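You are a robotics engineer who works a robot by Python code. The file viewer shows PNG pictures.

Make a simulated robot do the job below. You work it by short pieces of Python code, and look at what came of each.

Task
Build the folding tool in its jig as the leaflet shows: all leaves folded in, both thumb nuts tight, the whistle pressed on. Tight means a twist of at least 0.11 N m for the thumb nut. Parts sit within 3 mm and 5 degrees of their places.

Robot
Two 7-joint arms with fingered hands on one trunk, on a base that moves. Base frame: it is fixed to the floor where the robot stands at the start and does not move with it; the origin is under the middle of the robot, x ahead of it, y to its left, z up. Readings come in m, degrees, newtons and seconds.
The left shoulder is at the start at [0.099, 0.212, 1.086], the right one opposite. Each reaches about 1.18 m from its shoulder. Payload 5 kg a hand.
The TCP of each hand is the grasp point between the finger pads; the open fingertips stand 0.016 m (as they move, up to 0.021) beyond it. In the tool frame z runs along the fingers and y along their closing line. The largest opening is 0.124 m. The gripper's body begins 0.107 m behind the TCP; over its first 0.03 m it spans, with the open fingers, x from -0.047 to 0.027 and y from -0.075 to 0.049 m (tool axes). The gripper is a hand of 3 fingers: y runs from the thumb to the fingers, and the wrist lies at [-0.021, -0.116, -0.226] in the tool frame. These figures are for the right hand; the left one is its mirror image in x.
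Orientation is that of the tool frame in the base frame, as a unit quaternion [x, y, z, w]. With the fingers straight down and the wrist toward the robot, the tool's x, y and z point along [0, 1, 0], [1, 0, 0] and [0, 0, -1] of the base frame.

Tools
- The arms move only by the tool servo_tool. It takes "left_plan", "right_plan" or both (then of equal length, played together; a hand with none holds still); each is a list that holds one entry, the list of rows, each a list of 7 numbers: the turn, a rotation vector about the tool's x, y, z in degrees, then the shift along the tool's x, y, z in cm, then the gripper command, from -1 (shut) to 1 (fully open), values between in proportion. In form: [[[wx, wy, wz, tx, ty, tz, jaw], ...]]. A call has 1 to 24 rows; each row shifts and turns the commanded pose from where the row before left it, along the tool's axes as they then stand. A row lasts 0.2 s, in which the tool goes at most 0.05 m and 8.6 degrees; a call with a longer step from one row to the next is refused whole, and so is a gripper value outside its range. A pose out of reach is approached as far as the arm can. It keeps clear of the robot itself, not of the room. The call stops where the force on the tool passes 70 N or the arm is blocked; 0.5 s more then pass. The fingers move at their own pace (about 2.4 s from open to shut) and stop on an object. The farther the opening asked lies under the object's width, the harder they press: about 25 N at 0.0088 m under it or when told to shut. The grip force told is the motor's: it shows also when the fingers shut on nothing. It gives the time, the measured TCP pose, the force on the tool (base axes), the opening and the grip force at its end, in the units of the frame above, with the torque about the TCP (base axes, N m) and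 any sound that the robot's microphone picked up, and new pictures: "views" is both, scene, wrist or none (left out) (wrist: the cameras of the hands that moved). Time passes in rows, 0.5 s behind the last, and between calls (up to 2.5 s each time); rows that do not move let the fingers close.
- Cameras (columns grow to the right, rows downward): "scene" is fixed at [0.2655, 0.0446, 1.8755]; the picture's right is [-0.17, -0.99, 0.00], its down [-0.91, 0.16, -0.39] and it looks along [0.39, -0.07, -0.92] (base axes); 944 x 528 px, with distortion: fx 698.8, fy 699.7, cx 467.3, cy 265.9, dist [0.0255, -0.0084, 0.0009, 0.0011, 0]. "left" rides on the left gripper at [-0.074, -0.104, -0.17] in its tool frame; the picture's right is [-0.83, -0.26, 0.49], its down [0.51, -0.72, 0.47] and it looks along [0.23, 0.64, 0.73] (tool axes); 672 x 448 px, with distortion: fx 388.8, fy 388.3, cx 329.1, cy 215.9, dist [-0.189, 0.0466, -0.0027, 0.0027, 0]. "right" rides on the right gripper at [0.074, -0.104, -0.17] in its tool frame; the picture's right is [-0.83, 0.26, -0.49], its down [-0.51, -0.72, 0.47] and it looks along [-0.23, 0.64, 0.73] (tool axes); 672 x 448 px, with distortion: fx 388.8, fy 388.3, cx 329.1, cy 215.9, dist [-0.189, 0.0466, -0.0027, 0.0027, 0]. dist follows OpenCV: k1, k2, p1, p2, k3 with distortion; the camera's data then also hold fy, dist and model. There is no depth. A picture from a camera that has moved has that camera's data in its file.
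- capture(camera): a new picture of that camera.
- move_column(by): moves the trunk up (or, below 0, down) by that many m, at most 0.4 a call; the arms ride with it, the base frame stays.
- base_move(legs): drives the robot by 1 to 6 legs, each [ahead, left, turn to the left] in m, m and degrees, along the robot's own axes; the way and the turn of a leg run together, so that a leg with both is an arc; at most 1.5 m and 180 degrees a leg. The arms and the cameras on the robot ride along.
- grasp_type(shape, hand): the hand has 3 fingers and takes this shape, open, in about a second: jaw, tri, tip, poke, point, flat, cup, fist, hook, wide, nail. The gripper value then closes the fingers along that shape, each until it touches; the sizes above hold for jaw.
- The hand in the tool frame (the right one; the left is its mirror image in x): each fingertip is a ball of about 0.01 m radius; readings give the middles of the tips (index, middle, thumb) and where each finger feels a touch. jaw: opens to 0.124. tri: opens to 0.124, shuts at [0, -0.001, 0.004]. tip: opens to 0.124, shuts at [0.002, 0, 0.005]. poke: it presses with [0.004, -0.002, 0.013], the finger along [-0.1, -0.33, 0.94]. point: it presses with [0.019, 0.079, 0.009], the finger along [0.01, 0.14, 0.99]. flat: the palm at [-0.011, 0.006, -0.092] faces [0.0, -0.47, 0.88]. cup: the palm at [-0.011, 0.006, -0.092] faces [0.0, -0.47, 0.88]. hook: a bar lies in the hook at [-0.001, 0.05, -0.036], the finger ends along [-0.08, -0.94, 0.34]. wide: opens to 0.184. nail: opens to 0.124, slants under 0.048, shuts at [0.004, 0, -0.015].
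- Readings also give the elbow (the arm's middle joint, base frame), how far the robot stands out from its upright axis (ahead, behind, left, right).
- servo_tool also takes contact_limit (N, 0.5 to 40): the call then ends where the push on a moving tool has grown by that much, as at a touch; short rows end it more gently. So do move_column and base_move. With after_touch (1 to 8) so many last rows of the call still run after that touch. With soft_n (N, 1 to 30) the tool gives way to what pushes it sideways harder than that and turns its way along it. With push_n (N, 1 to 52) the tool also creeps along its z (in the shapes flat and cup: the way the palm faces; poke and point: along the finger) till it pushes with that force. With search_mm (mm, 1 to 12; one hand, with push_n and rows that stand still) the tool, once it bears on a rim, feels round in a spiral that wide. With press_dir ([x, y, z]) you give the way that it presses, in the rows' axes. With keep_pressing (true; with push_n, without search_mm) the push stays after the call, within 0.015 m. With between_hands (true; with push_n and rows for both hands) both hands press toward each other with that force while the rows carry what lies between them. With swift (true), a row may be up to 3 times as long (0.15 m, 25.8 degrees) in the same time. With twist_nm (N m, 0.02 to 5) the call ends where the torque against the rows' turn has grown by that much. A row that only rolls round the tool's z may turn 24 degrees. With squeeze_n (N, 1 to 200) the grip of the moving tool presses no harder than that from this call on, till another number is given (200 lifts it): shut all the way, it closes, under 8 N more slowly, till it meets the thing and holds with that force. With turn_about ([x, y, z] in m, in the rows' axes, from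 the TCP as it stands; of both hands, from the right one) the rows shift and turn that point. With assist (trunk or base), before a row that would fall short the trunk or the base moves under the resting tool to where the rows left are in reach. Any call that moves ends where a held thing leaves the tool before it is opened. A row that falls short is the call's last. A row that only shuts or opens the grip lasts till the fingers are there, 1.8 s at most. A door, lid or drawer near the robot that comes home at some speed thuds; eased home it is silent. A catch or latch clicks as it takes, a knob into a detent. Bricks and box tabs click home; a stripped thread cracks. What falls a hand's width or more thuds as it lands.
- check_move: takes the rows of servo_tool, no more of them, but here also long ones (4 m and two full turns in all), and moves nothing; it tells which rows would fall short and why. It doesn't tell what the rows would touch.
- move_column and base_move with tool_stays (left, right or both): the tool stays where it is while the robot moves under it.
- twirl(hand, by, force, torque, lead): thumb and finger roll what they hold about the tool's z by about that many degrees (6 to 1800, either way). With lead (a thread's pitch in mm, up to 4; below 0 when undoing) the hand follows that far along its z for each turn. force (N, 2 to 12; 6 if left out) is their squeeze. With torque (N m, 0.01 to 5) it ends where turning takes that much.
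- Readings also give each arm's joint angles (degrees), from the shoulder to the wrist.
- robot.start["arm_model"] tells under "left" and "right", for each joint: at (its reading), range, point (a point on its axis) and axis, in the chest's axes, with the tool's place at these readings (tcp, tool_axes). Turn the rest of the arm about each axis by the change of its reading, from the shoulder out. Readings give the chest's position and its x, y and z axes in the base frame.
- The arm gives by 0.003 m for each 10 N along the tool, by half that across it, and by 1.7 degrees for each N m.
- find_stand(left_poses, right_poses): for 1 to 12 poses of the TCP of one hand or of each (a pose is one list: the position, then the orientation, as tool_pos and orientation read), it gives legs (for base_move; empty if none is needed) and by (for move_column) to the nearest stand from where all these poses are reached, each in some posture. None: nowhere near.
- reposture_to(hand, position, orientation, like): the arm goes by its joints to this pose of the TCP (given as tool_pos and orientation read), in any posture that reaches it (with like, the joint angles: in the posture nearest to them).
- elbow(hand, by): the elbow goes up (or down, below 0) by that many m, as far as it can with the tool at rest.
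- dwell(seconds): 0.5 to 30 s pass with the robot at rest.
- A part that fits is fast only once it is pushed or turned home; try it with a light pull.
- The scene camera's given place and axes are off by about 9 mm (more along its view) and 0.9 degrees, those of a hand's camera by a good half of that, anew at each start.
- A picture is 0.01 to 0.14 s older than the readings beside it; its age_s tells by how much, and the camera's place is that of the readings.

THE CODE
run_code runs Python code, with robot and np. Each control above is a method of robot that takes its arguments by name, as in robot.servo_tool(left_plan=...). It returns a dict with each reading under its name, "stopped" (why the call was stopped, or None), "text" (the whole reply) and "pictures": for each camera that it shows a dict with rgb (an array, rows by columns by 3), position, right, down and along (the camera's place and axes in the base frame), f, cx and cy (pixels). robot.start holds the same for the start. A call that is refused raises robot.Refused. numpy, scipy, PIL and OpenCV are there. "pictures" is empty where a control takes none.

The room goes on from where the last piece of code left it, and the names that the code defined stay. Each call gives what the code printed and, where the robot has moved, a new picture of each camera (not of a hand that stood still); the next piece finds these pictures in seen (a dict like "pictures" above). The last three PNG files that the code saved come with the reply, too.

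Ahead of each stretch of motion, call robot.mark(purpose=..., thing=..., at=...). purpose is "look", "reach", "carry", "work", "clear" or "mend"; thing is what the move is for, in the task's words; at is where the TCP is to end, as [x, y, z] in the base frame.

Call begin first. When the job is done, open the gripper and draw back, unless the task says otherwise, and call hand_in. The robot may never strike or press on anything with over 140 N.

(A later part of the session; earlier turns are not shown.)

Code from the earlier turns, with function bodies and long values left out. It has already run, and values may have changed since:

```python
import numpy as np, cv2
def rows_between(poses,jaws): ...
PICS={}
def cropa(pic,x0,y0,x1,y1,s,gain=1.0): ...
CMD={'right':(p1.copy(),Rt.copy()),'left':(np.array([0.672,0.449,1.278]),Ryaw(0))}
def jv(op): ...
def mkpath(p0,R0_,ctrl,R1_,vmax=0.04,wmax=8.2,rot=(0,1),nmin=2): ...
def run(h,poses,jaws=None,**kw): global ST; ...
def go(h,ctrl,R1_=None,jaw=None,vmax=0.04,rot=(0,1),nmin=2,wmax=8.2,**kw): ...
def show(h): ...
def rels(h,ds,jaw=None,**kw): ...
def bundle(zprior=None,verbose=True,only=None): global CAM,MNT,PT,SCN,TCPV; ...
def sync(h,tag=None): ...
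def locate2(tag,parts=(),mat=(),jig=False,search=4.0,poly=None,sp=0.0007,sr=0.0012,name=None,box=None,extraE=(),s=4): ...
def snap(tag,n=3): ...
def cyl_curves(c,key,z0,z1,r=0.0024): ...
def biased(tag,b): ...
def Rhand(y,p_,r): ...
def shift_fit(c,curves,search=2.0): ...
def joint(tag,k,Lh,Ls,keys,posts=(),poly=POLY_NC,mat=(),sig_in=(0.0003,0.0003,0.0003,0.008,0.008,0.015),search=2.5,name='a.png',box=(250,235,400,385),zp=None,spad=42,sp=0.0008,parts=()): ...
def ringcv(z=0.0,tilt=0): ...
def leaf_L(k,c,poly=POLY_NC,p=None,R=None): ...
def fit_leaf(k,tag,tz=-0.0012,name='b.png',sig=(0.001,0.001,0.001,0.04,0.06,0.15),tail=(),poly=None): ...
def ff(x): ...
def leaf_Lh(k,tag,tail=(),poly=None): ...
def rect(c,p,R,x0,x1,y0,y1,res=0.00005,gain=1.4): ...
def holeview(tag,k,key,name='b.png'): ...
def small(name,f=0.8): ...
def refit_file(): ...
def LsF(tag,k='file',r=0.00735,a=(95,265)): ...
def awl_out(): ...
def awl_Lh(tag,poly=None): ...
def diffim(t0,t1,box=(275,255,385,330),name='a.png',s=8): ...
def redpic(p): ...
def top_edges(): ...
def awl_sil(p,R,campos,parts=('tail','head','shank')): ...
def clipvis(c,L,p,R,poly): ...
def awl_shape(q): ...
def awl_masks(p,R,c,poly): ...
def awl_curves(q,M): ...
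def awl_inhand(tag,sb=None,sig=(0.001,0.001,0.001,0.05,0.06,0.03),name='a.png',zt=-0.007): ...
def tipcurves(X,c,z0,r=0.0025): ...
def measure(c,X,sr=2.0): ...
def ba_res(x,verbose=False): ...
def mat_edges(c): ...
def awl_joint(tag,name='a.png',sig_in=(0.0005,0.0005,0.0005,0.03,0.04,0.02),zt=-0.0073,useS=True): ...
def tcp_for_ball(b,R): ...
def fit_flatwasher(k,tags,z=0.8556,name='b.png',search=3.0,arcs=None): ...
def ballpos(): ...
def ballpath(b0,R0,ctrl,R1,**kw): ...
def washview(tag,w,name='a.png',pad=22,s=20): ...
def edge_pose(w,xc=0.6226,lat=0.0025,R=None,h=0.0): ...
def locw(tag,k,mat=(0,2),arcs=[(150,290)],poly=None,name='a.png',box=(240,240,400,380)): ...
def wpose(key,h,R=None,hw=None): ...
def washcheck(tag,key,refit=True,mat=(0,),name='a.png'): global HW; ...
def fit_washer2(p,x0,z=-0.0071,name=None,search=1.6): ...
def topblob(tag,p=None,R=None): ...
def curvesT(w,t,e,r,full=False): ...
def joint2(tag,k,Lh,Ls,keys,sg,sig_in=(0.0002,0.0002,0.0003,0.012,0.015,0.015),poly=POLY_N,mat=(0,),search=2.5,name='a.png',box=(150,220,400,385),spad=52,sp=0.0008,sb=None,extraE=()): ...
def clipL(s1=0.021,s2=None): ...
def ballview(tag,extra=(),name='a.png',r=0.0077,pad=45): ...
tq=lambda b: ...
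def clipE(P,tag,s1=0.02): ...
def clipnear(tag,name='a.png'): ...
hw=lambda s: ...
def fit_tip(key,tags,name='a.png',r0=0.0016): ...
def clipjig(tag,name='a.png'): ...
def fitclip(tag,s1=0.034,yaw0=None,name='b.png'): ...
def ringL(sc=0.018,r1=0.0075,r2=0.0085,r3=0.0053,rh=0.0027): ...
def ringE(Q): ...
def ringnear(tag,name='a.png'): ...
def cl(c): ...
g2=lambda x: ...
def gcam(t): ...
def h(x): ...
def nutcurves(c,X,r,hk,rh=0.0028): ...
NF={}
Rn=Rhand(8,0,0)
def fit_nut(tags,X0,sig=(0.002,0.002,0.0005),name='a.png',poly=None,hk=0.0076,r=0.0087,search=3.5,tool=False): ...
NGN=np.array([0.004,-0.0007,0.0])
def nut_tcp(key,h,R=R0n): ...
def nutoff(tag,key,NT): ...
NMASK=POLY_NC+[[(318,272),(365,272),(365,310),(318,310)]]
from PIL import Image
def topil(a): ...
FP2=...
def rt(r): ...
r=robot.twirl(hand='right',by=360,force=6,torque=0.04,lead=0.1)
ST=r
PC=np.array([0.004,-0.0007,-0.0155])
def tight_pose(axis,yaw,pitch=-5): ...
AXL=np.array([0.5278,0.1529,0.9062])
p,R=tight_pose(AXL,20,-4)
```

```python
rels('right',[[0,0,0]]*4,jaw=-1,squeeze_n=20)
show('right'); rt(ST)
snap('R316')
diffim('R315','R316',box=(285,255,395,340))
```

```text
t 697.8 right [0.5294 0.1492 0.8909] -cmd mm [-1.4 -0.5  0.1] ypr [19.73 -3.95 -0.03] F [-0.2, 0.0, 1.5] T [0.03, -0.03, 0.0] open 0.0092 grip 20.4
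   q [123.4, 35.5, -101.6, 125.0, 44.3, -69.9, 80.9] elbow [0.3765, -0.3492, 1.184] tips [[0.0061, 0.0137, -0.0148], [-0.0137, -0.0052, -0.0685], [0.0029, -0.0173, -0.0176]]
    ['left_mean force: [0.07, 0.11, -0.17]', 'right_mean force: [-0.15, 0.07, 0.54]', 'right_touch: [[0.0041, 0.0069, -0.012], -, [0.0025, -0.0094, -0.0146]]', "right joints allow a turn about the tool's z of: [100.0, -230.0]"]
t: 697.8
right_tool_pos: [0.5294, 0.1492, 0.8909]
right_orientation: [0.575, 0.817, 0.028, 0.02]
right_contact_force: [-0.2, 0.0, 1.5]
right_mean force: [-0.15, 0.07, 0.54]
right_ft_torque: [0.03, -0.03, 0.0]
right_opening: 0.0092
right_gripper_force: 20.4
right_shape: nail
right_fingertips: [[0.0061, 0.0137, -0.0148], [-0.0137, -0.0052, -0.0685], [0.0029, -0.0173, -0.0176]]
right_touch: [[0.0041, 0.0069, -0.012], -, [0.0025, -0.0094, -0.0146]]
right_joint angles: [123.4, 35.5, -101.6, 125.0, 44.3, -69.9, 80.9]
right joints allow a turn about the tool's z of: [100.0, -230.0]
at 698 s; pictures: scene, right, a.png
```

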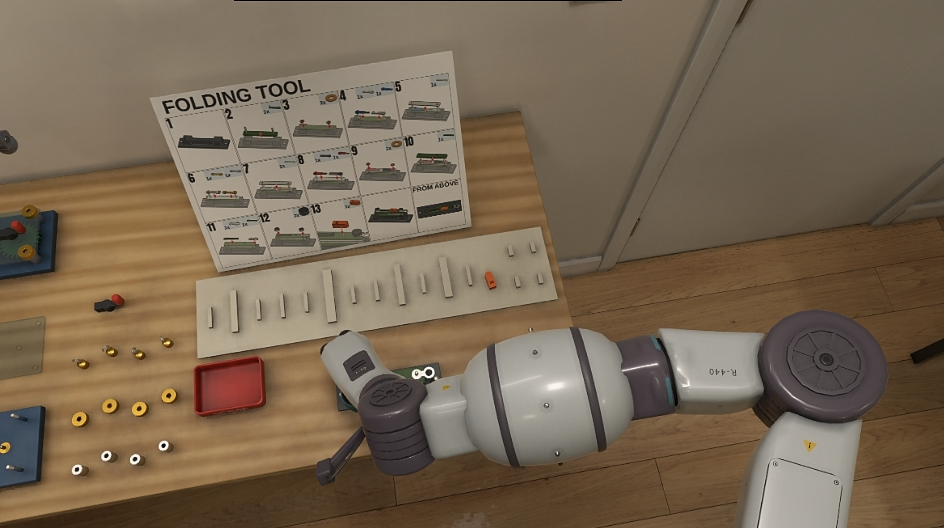

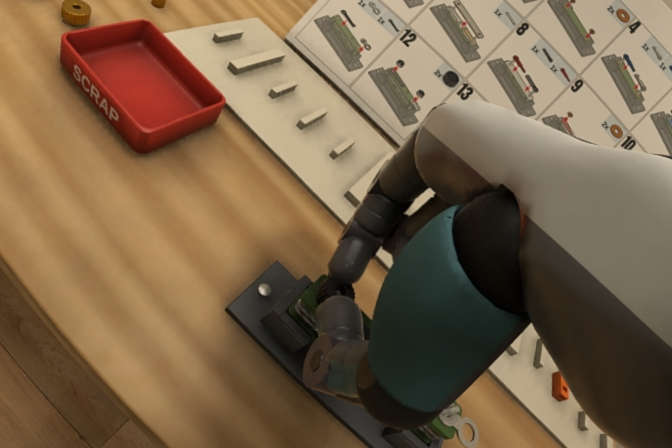

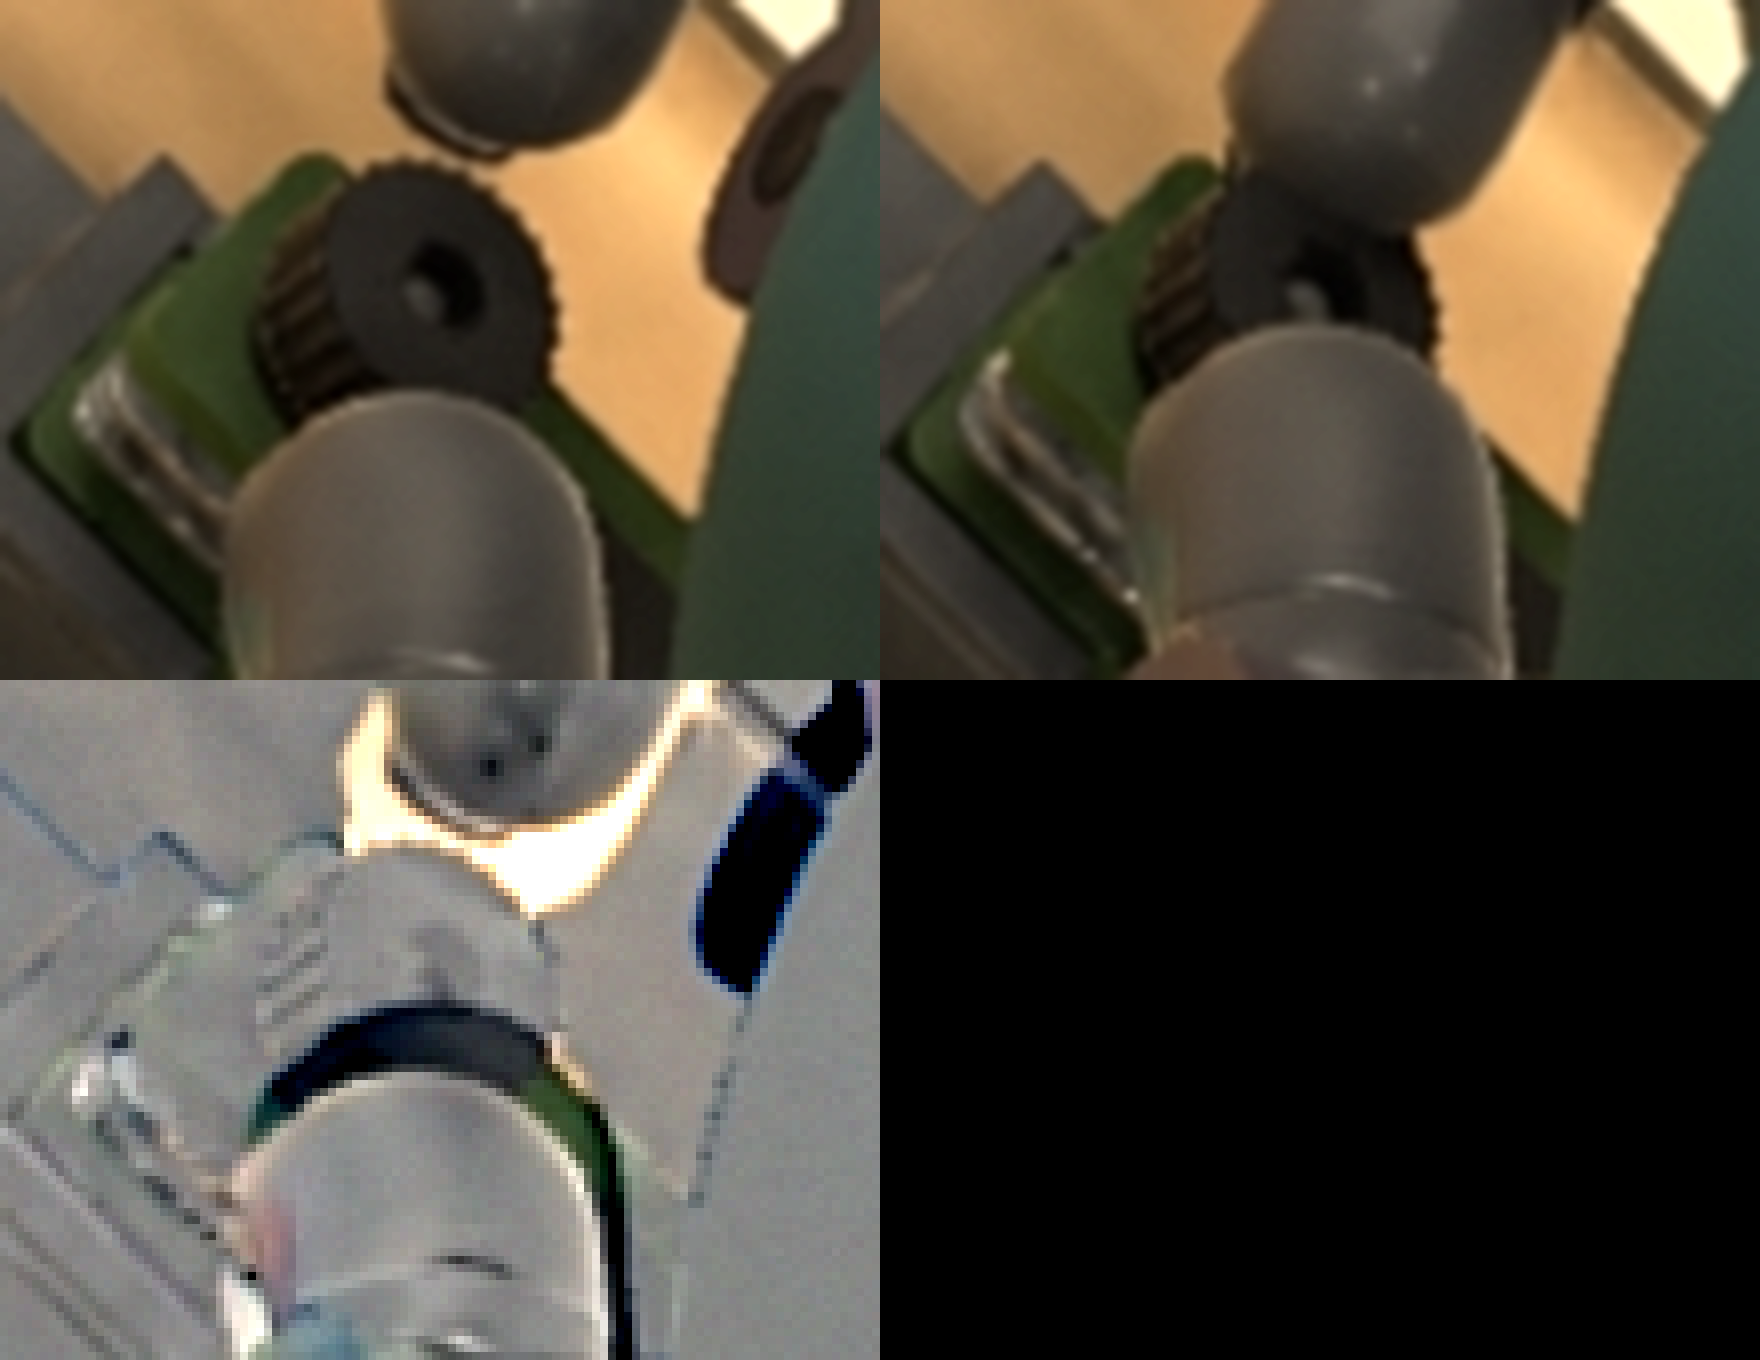

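```python
from scipy.spatial.transform import Rotation as Rot
def twist(total,step,tw,ctr=(0.0035,-0.001,-0.0133),**kw):
    p0,R0_=CMD['right'];c=p0+R0_@np.array(ctr);n=int(np.ceil(abs(total)/step));ps=[]
    for i in range(n+1):
        Q=Rot.from_euler('z',-total*i/n,degrees=True).as_matrix();ps.append((c+Q@(p0-c),Q@R0_))
    if tw: kw['twist_nm']=tw
    return run('right',ps,-1,**kw)
twist(42,2.0,0.15)
show('right'); rt(ST)
snap('R317')
topil(cropa(PICS['R317'],280,240,410,350,8,gain=1.5)).save('a.png')
```

```text
t 703.5 right [0.5282 0.1478 0.8913] -cmd mm [-0.1 -0.6  0.5] ypr [-22.12  -4.36   0.11] F [-0.5, -0.5, 2.8] T [0.0, -0.1, 0.06] open 0.0097 grip 19.7
   q [120.0, 24.0, -97.9, 120.8, 48.3, -103.6, 117.1] elbow [0.4175, -0.2615, 1.16] tips [[0.0051, 0.0134, -0.0146], [-0.0124, -0.0027, -0.0698], [0.0017, -0.0157, -0.0165]]
    ['right_touch: [[0.0044, 0.0067, -0.0112], -, [0.0043, -0.0085, -0.0138]]', "right joints allow a turn about the tool's z of: [60.0, -280.0]"]
t: 703.5
right_tool_pos: [0.5282, 0.1478, 0.8913]
right_orientation: [0.829, 0.558, 0.022, 0.031]
right_contact_force: [-0.5, -0.5, 2.8]
right_ft_torque: [0.0, -0.1, 0.06]
right_opening: 0.0097
right_gripper_force: 19.7
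right_shape: nail
right_fingertips: [[0.0051, 0.0134, -0.0146], [-0.0124, -0.0027, -0.0698], [0.0017, -0.0157, -0.0165]]
right_touch: [[0.0044, 0.0067, -0.0112], -, [0.0043, -0.0085, -0.0138]]
right_joint angles: [120.0, 24.0, -97.9, 120.8, 48.3, -103.6, 117.1]
right joints allow a turn about the tool's z of: [60.0, -280.0]
at 703 s; pictures: scene, right, a.png
```

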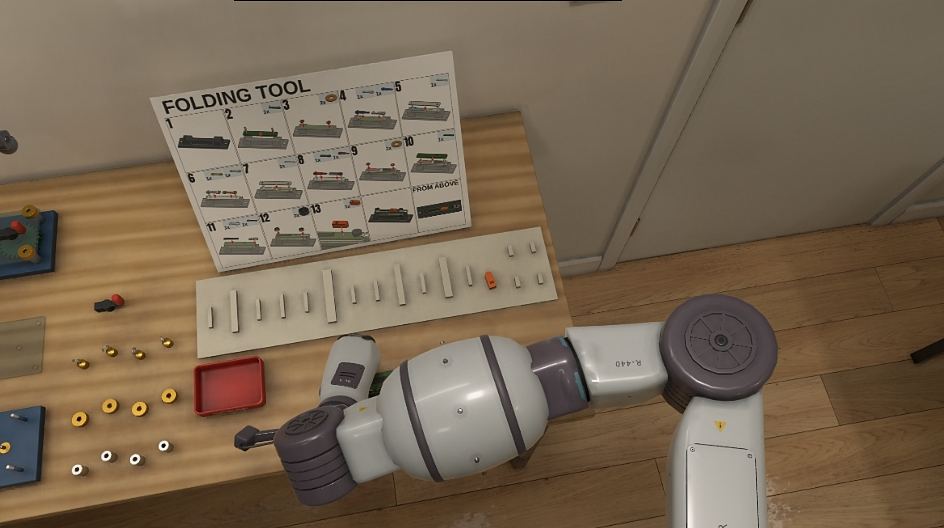

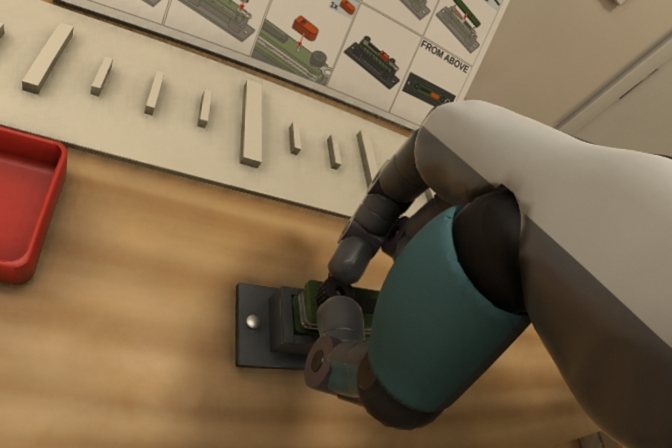

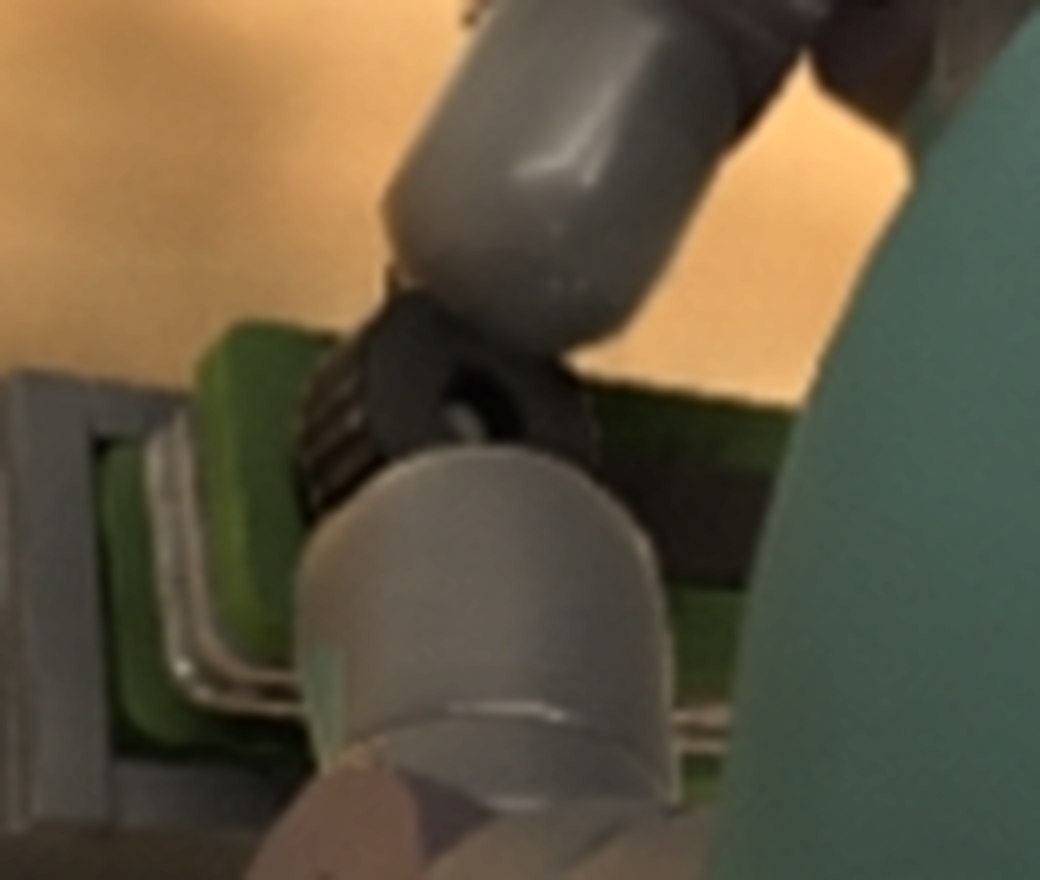

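```python
def tq(n=6):
    global ST
    T=[];F=[]
    for i in range(n):
        ST=robot.dwell(seconds=0.5);T.append(ST['right_ft_torque']);F.append(ST['right_mean force'])
    T=np.array(T);print('T',T.mean(0).round(3),'sd',T.std(0).round(3),'Tz',T[:,2],'F',np.mean(F,0).round(2));return T.mean(0)
tq(4)
a=cropa(PICS['R316'],310,270,365,310,16,gain=3.0);b=cropa(PICS['R317'],310,270,365,310,16,gain=3.0)
Image.fromarray(np.hstack([np.array(topil(a)),np.array(topil(b))])).save('a.png')
```

```text
T [ 0.    -0.062  0.092] sd [0.01  0.011 0.029] Tz [0.12 0.05 0.08 0.12] F [ 0.49 -0.9   2.87]
at 706 s; pictures: scene, a.png
```

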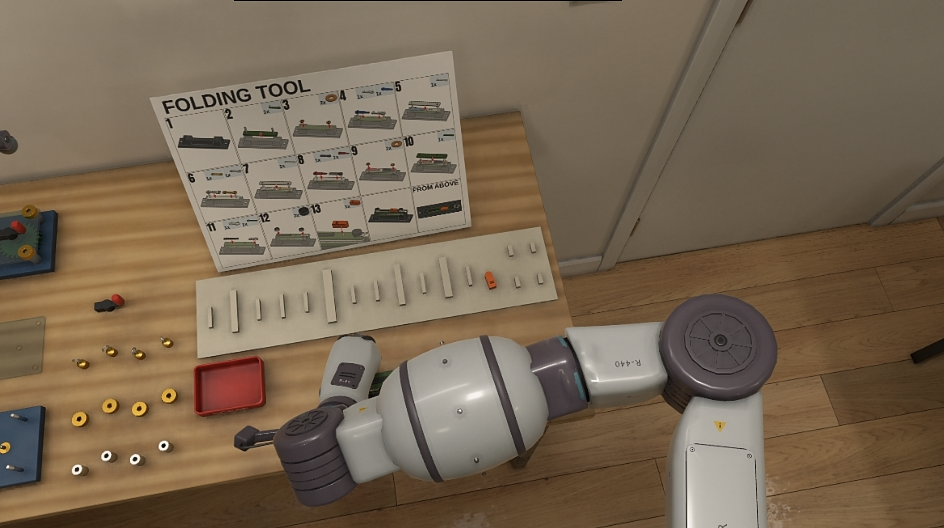

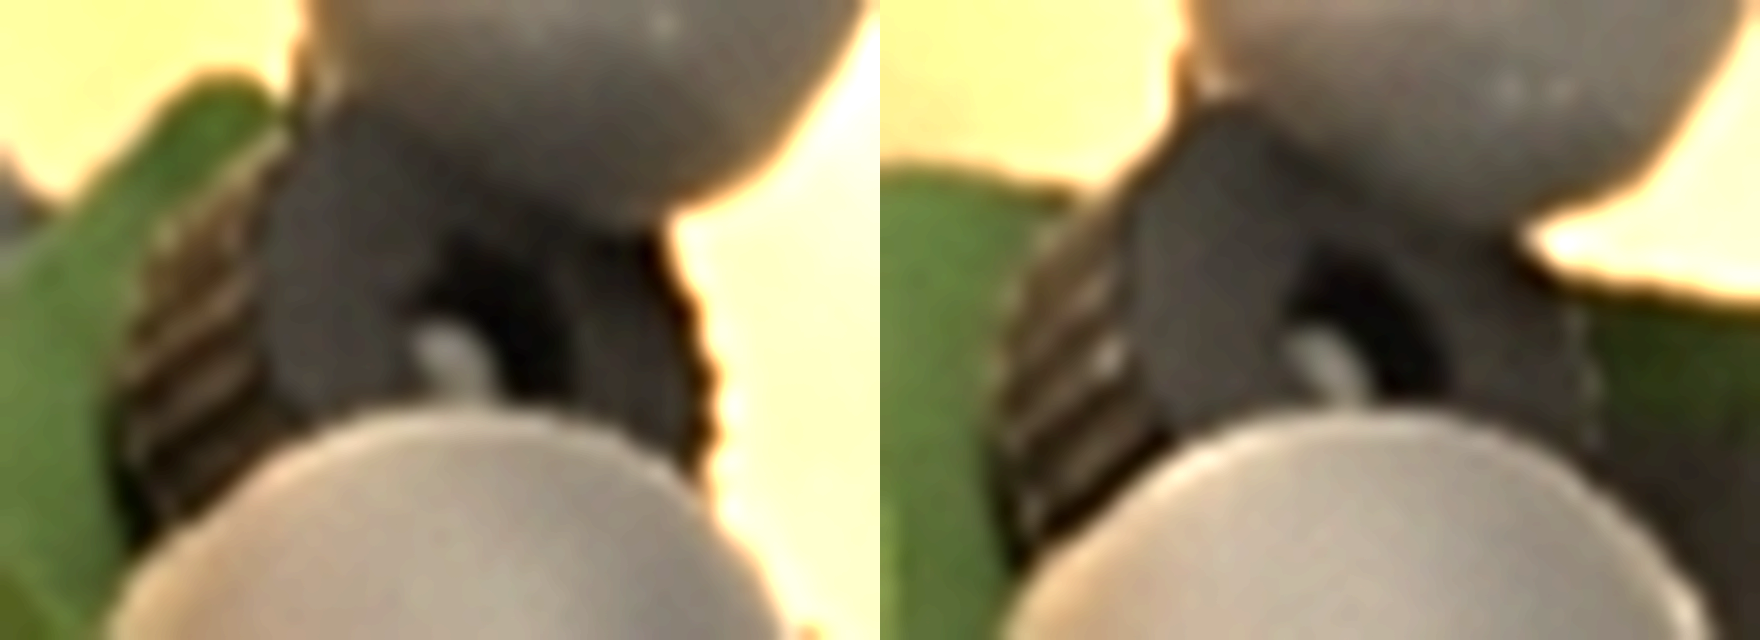

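```python
rels('right',[[0,0,0]]*2,jaw=jv(0.020))
twist_back=lambda deg: None
def arcmove(total,step,jaw,ctr=(0.0035,-0.001,-0.0133),dz=0.0,**kw):
    p0,R0_=CMD['right'];c=p0+R0_@np.array(ctr);n=int(np.ceil(abs(total)/step));ps=[]
    for i in range(n+1):
        Q=Rot.from_euler('z',-total*i/n,degrees=True).as_matrix();ps.append((c+Q@(p0-c)+[0,0,dz*i/n],Q@R0_))
    return run('right',ps,jaw,**kw)
arcmove(-46,8,jv(0.020))
show('right')
snap('R318')
locate2('R318',mat=(0,),jig=True,poly=NMASK,name=None)
print('pinch centre visual',TCPV['R318'][0]+TCPV['R318'][1]@PC)
a=cropa(PICS['R315'],310,265,365,315,16,gain=3.0);b=cropa(PICS['R318'],310,265,365,315,16,gain=3.0)
Image.fromarray(np.hstack([np.array(topil(a)),np.array(topil(b))])).save('a.png')
```

```text
t 709.0 right [0.53   0.1484 0.8919] -cmd mm [-1.  -1.6  1.1] ypr [23.78 -4.13 -0.46] F [-0.9, 0.5, -0.8] T [0.01, -0.03, -0.04] open 0.0204 grip 0.0
   q [122.9, 36.5, -101.6, 124.8, 44.4, -66.8, 76.7] elbow [0.3723, -0.3538, 1.1843] tips [[0.005, 0.0202, -0.015], [-0.0141, -0.0038, -0.0573], [0.0032, -0.0214, -0.016]]
    ["right joints allow a turn about the tool's z of: [100.0, -230.0]"]
edge rms px 0.14 med 0.10 n 143 used 124
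R318 tcp [0.5306 0.1489 0.8912] d [ 0.65  0.52 -0.66  0.02  0.05 -0.03]
pinch centre visual [0.5273 0.152  0.9066]
at 709 s; pictures: scene, right, a.png
```

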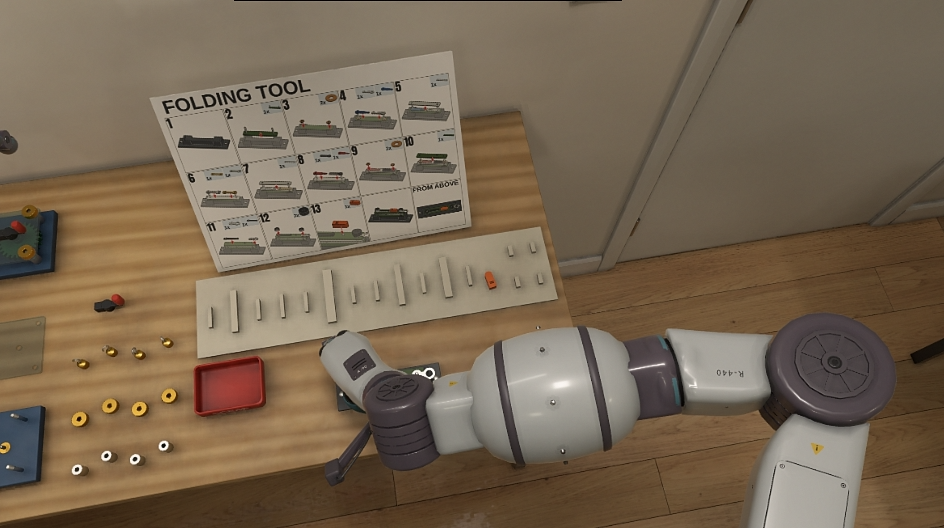

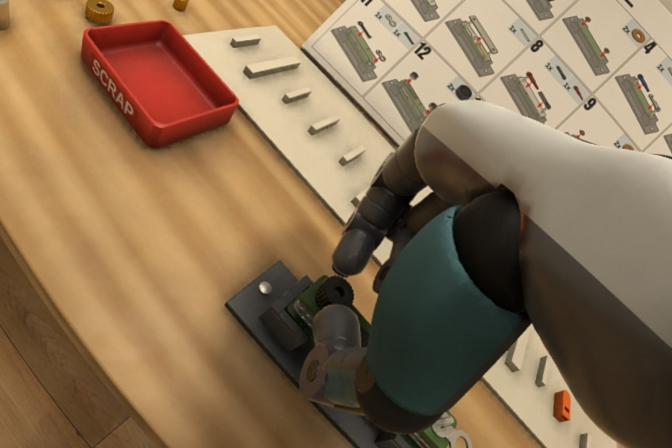

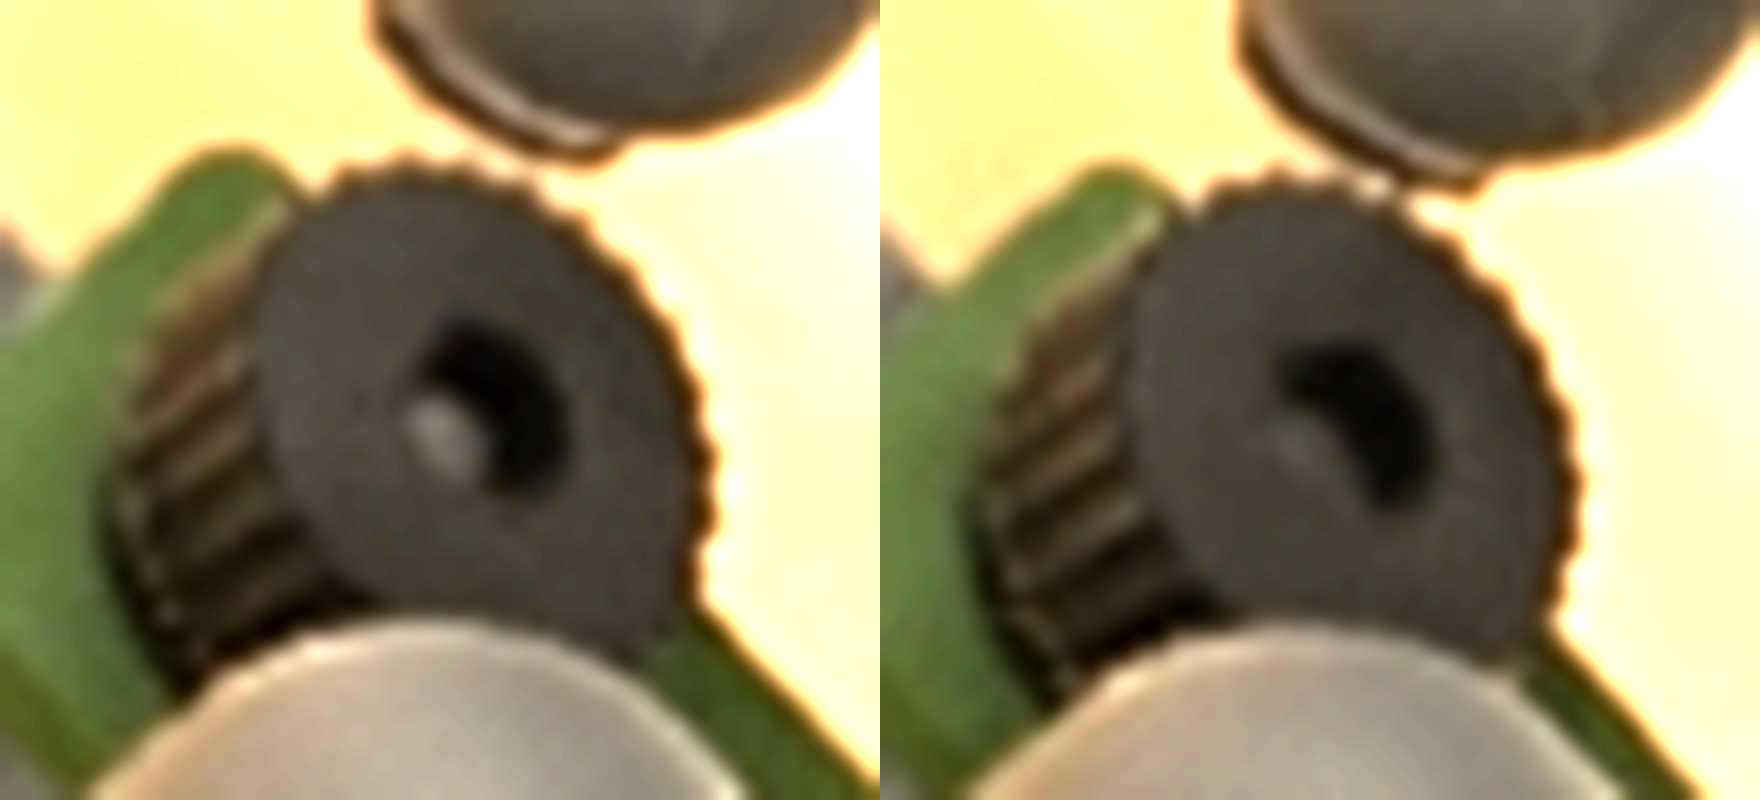

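```python
rels('right',[[0,0.0004,-0.0007]]*4,jaw=-1,squeeze_n=24)
show('right')
snap('R319')
twist(48,2.0,0.15)
show('right'); rt(ST)
snap('R320')
tq(4)
a=cropa(PICS['R319'],310,270,365,310,16,gain=3.0);b=cropa(PICS['R320'],310,270,365,310,16,gain=3.0)
Image.fromarray(np.hstack([np.array(topil(a)),np.array(topil(b))])).save('a.png')
topil(cropa(PICS['R320'],280,240,410,350,8,gain=1.5)).save('b.png')
```

```text
t 711.0 right [0.5298 0.1483 0.8923] -cmd mm [-1.2 -2.1  2.2] ypr [23.78 -4.16 -0.3 ] F [0.6, -0.3, 2.3] T [0.02, 0.01, 0.03] open 0.0093 grip 24.1
   q [122.9, 36.5, -101.5, 124.8, 44.5, -66.7, 76.7] elbow [0.3696, -0.3583, 1.1851] tips [[0.0034, 0.0135, -0.0148], [-0.0121, -0.0038, -0.0705], [0.0028, -0.0173, -0.0169]]
    ['left_mean force: [0.36, 0.31, 0.13]', 'right_mean force: [0.45, -0.77, 2.69]', 'right_touch: [[0.004, 0.0078, -0.0087], -, [0.0058, -0.0096, -0.0102]]', "right joints allow a turn about the tool's z of: [100.0, -230.0]"]
t 717.9 right [0.5255 0.1448 0.8913] -cmd mm [-2.7 -4.   1.2] ypr [-24.34  -4.03   0.12] F [-6.3, -5.4, 5.4] T [0.07, 0.03, 0.13] open 0.0096 grip 23.4
   q [121.0, 23.6, -99.1, 120.5, 49.9, -103.7, 119.7] elbow [0.4191, -0.2614, 1.1766] tips [[0.0082, 0.0135, -0.0151], [-0.0124, -0.0024, -0.0704], [0.002, -0.0166, -0.0169]]
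    ['right_touch: [[0.0099, 0.0065, -0.009], -, [0.0055, -0.0112, -0.0081]]', "right joints allow a turn about the tool's z of: [50.0, -280.0]"]
t: 717.9
right_tool_pos: [0.5255, 0.1448, 0.8913]
right_orientation: [0.84, 0.542, 0.02, 0.029]
right_contact_force: [-6.3, -5.4, 5.4]
right_ft_torque: [0.07, 0.03, 0.13]
right_opening: 0.0096
right_gripper_force: 23.4
right_shape: nail
right_fingertips: [[0.0082, 0.0135, -0.0151], [-0.0124, -0.0024, -0.0704], [0.002, -0.0166, -0.0169]]
right_touch: [[0.0099, 0.0065, -0.009], -, [0.0055, -0.0112, -0.0081]]
right_joint angles: [121.0, 23.6, -99.1, 120.5, 49.9, -103.7, 119.7]
right joints allow a turn about the tool's z of: [50.0, -280.0]
T [0.078 0.    0.105] sd [0.019 0.019 0.03 ] Tz [0.11 0.09 0.07 0.15] F [-6.83 -5.73  4.77]
at 720 s; pictures: scene, right, a.png, b.png
```

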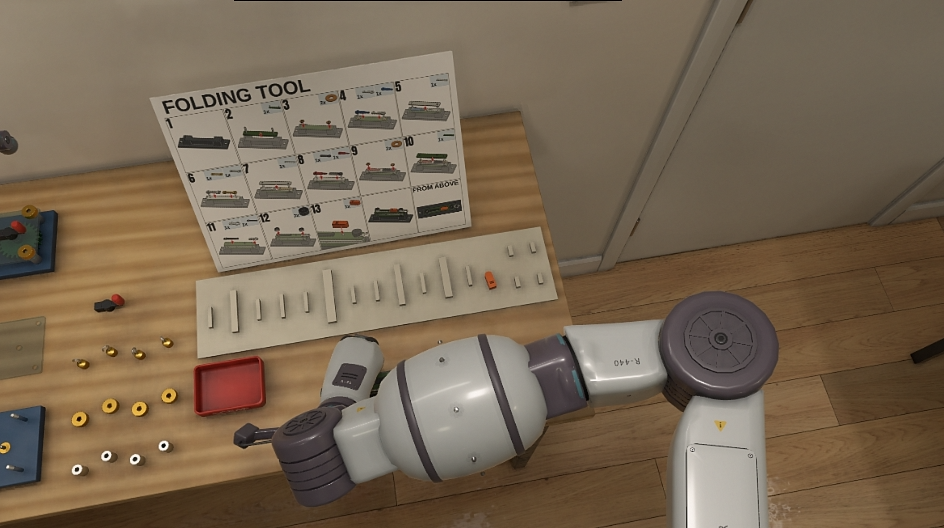

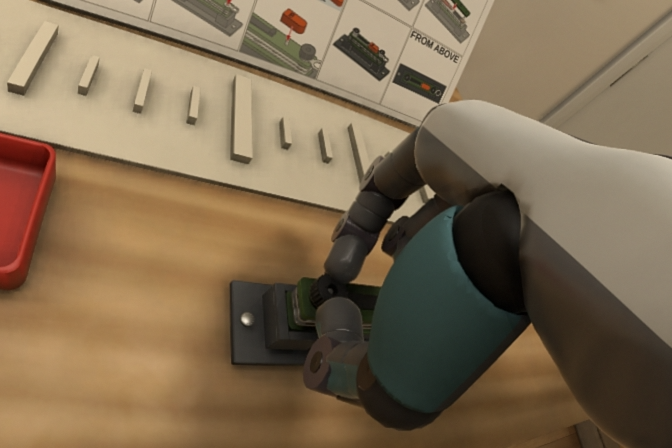

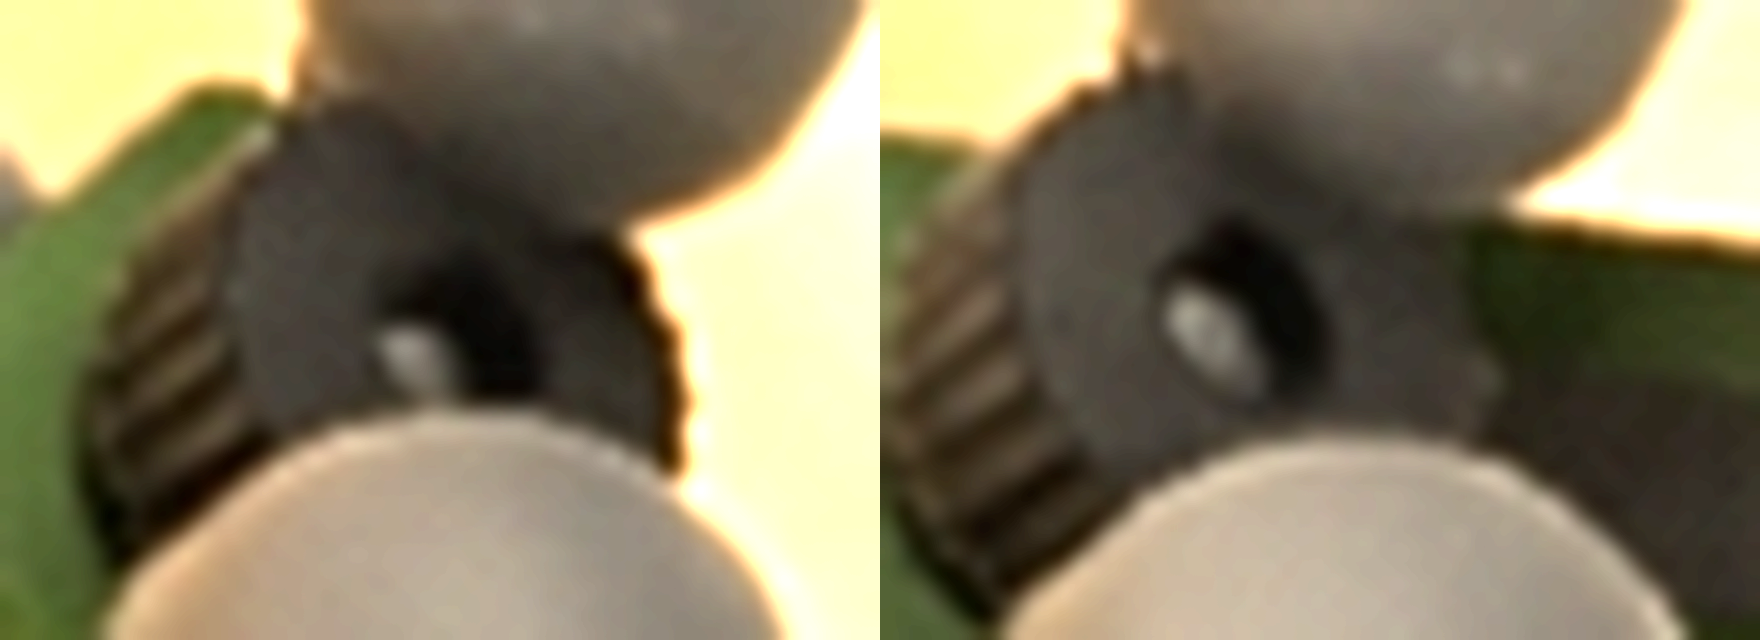

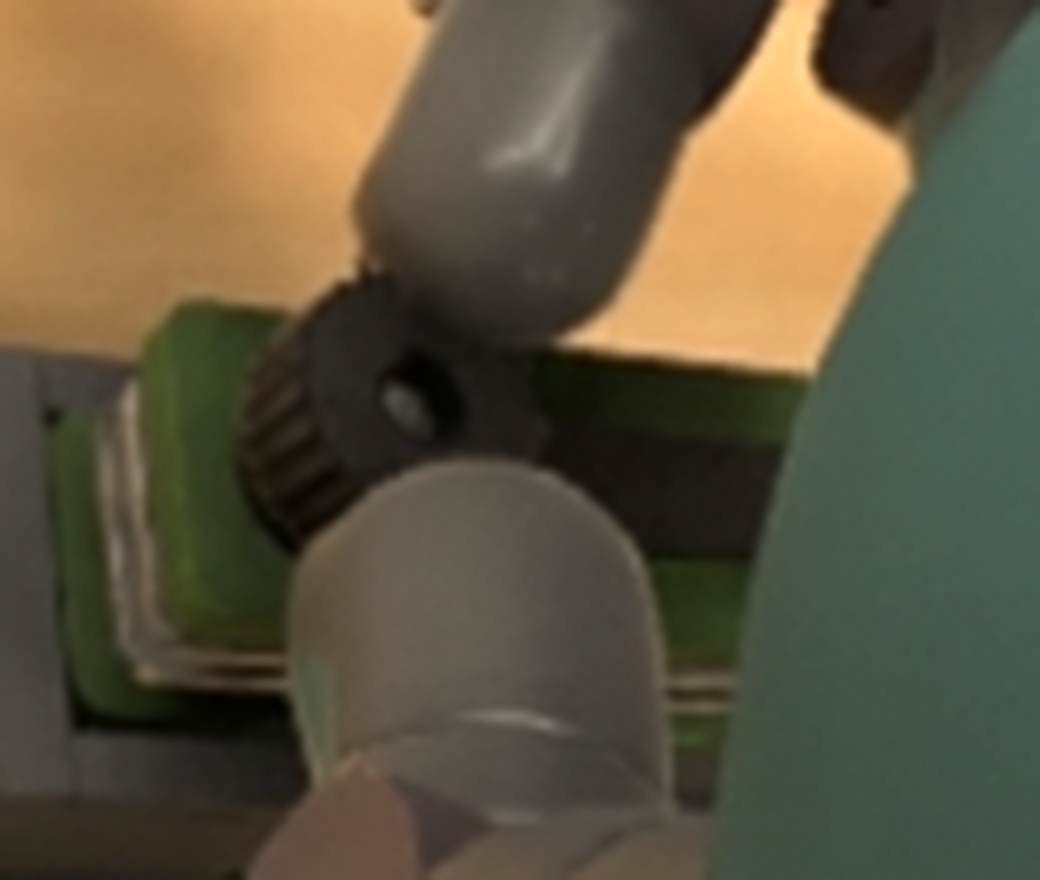

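```python
robot.mark(purpose='clear',thing='thumb nut',at=[0.528,0.149,0.915])
rels('right',[[0,0,0]]*2,jaw=jv(0.026))
show('right')
snap('R321')
locate2('R321',mat=(0,),jig=True,poly=NMASK,name=None)
print(fit_nut(['R321'],[0.5267,0.1524,0.9040],sig=(0.0006,0.0003,0.003),poly=FP2,name=None))
topil(cropa(PICS['R321'],270,240,410,360,8,gain=1.5)).save('b.png')
print(NF, NGN, Rn)
```

```text
t 722.8 right [0.5262 0.1424 0.8917] -cmd mm [-2.  -6.4  1.6] ypr [-24.34  -4.03   0.12] F [-0.2, 0.2, -0.1] T [-0.01, -0.01, -0.02] open 0.0273 grip 0.0
   q [121.0, 23.7, -99.1, 120.8, 50.0, -104.0, 119.8] elbow [0.4185, -0.2573, 1.1739] tips [[0.005, 0.0231, -0.0149], [-0.0132, -0.005, -0.0575], [0.0033, -0.0237, -0.0161]]
    ['left_mean force: [0.06, 0.18, 0.08]', 'right_mean force: [-0.4, -0.4, -0.01]', "right joints allow a turn about the tool's z of: [50.0, -280.0]"]
edge rms px 0.12 med 0.09 n 132 used 128
R321 tcp [0.5254 0.1427 0.8915] d [-0.84  0.26 -0.17 -0.02  0.    0.02]
edge rms px 0.20 med 0.16 n 54 used 50
[0.5268 0.1525 0.9043]
{'a': array([ 0.567 , -0.0944,  0.861 ]), 'b': array([ 0.4771, -0.1612,  0.8603])} [ 0.004  -0.0007  0.    ] [[-0.1392  0.9903  0.    ]
 [ 0.9903  0.1392  0.    ]
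 [ 0.      0.     -1.    ]]
at 723 s; pictures: scene, right, b.png
```

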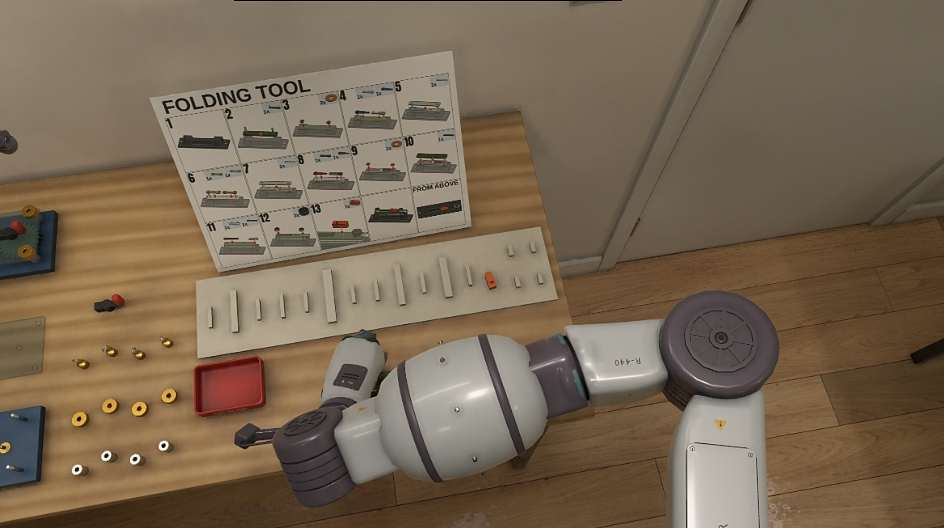

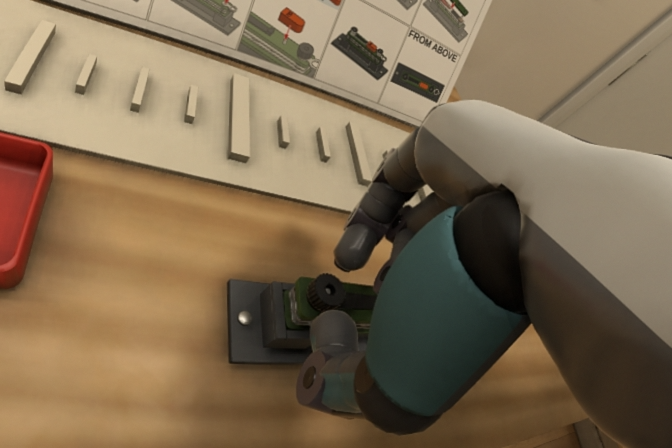

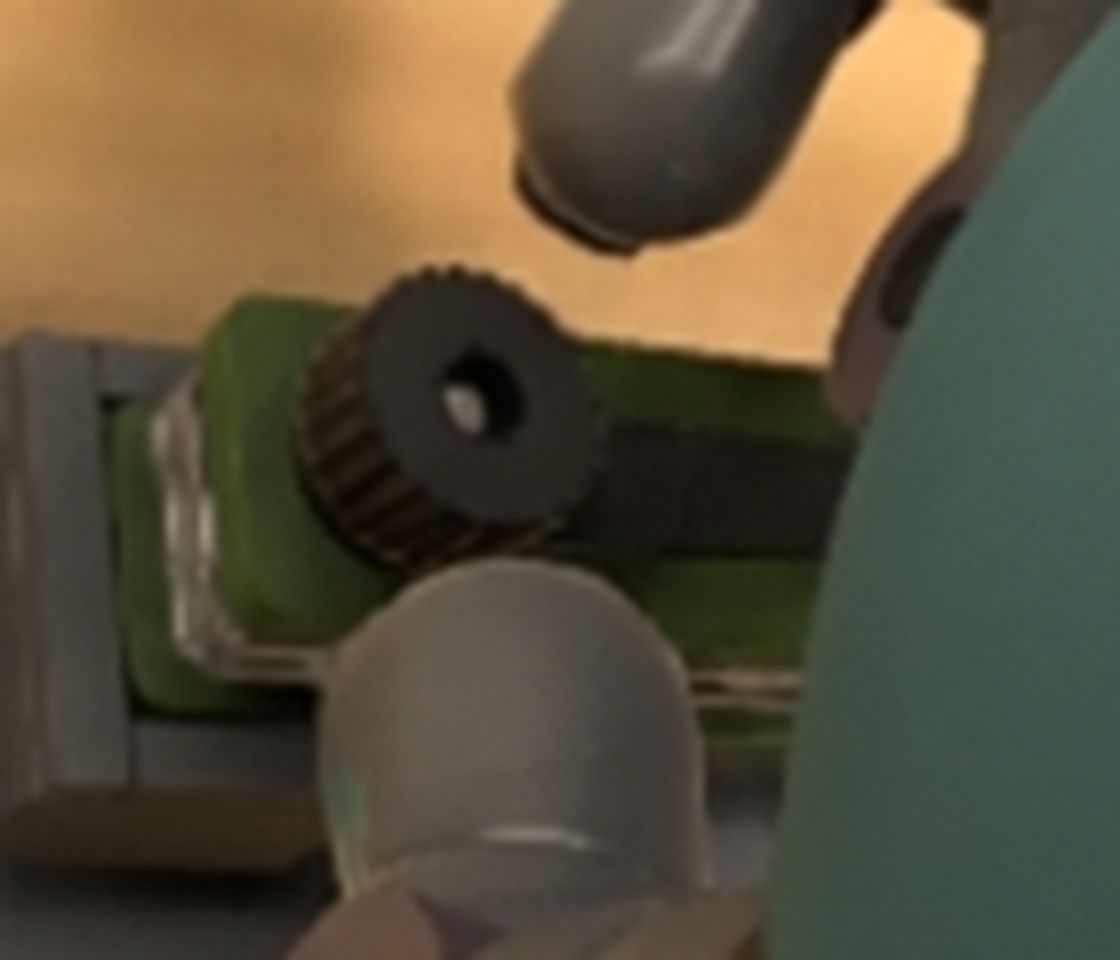

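```python
sync('right')
Rb=Rhand(28,0,0)
pb=np.array([0.4771,-0.1612,0.866])-Rb@NGN
p0=CMD['right'][0]
ctrl=[p0+[0,0,0.05],p0+[0,0,0.06],[0.50,-0.08,0.96],pb+[0,0,0.06],pb]
ps=mkpath(p0,CMD['right'][1],ctrl,Rb,0.035,8,(0.12,0.85))
print(len(ps)); print(np.array([p for p,_ in ps]))
print(robot.check_move(right_plan=[rows_between(ps,[jv(0.024)]*(len(ps)-1))])['text'])
```

```text
18
[[ 0.5262  0.1424  0.8917]
 [ 0.5262  0.1424  0.8945]
 [ 0.5262  0.1422  0.903 ]
 [ 0.5258  0.139   0.9167]
 [ 0.5241  0.1253  0.9304]
 [ 0.521   0.1014  0.9386]
 [ 0.517   0.0709  0.943 ]
 [ 0.5124  0.0376  0.9445]
 [ 0.5077  0.0042  0.9437]
 [ 0.5028 -0.029   0.9409]
 [ 0.4977 -0.062   0.9361]
 [ 0.4925 -0.0944  0.9285]
 [ 0.4876 -0.1232  0.9178]
 [ 0.4837 -0.1446  0.9047]
 [ 0.4811 -0.1577  0.8902]
 [ 0.4799 -0.1631  0.8772]
 [ 0.4796 -0.1643  0.8688]
 [ 0.4796 -0.1644  0.866 ]]
every row is in reach
right fingertips at the last pose, as now bent (base frame): [[0.498, -0.144, 0.88], [0.482, -0.173, 0.923], [0.457, -0.168, 0.881]]
at 723 s; pictures: scene
```

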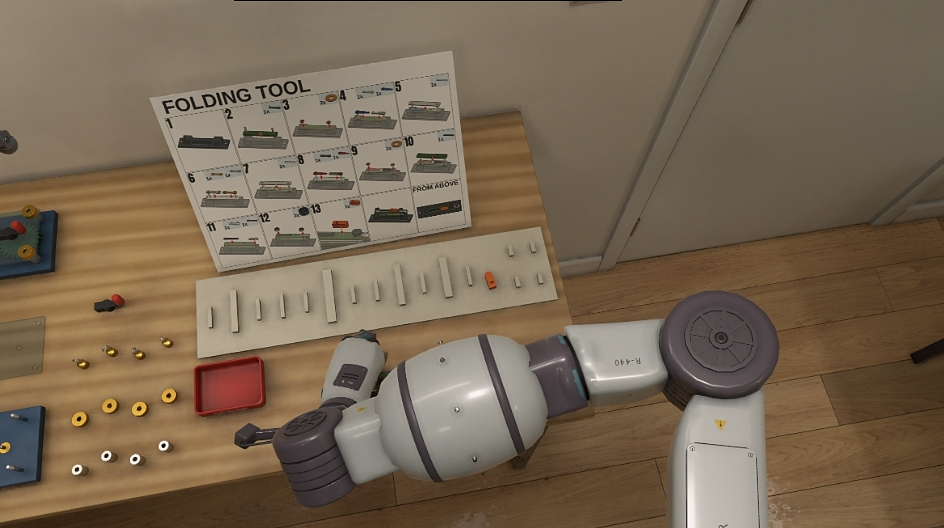

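```python
robot.mark(purpose='reach',thing='thumb nut',at=[float(pb[0]),float(pb[1]),0.846])
run('right',ps,[jv(0.026)]*4+[jv(0.024)]*(len(ps)-5))
show('right')
snap('R322')
topil(PICS['R322']['rgb']).resize((1344,896),Image.LANCZOS).save('a.png')
```

```text
t 726.5 right [ 0.4792 -0.1595  0.8643] -cmd mm [-0.4  4.9 -1.7] ypr [27.33 -0.04 -0.51] F [-1.1, -0.2, -0.3] T [0.0, 0.01, -0.03] open 0.0239 grip 0.1
   q [127.9, 77.4, -110.3, 131.0, 59.7, -47.1, 37.2] elbow [0.1028, -0.5601, 1.1824] tips [[0.0054, 0.0225, -0.0137], [-0.013, -0.0033, -0.0576], [0.0028, -0.0229, -0.0161]]
    ["right joints allow a turn about the tool's z of: [130.0, -210.0]"]
at 727 s; pictures: scene, right, a.png
```

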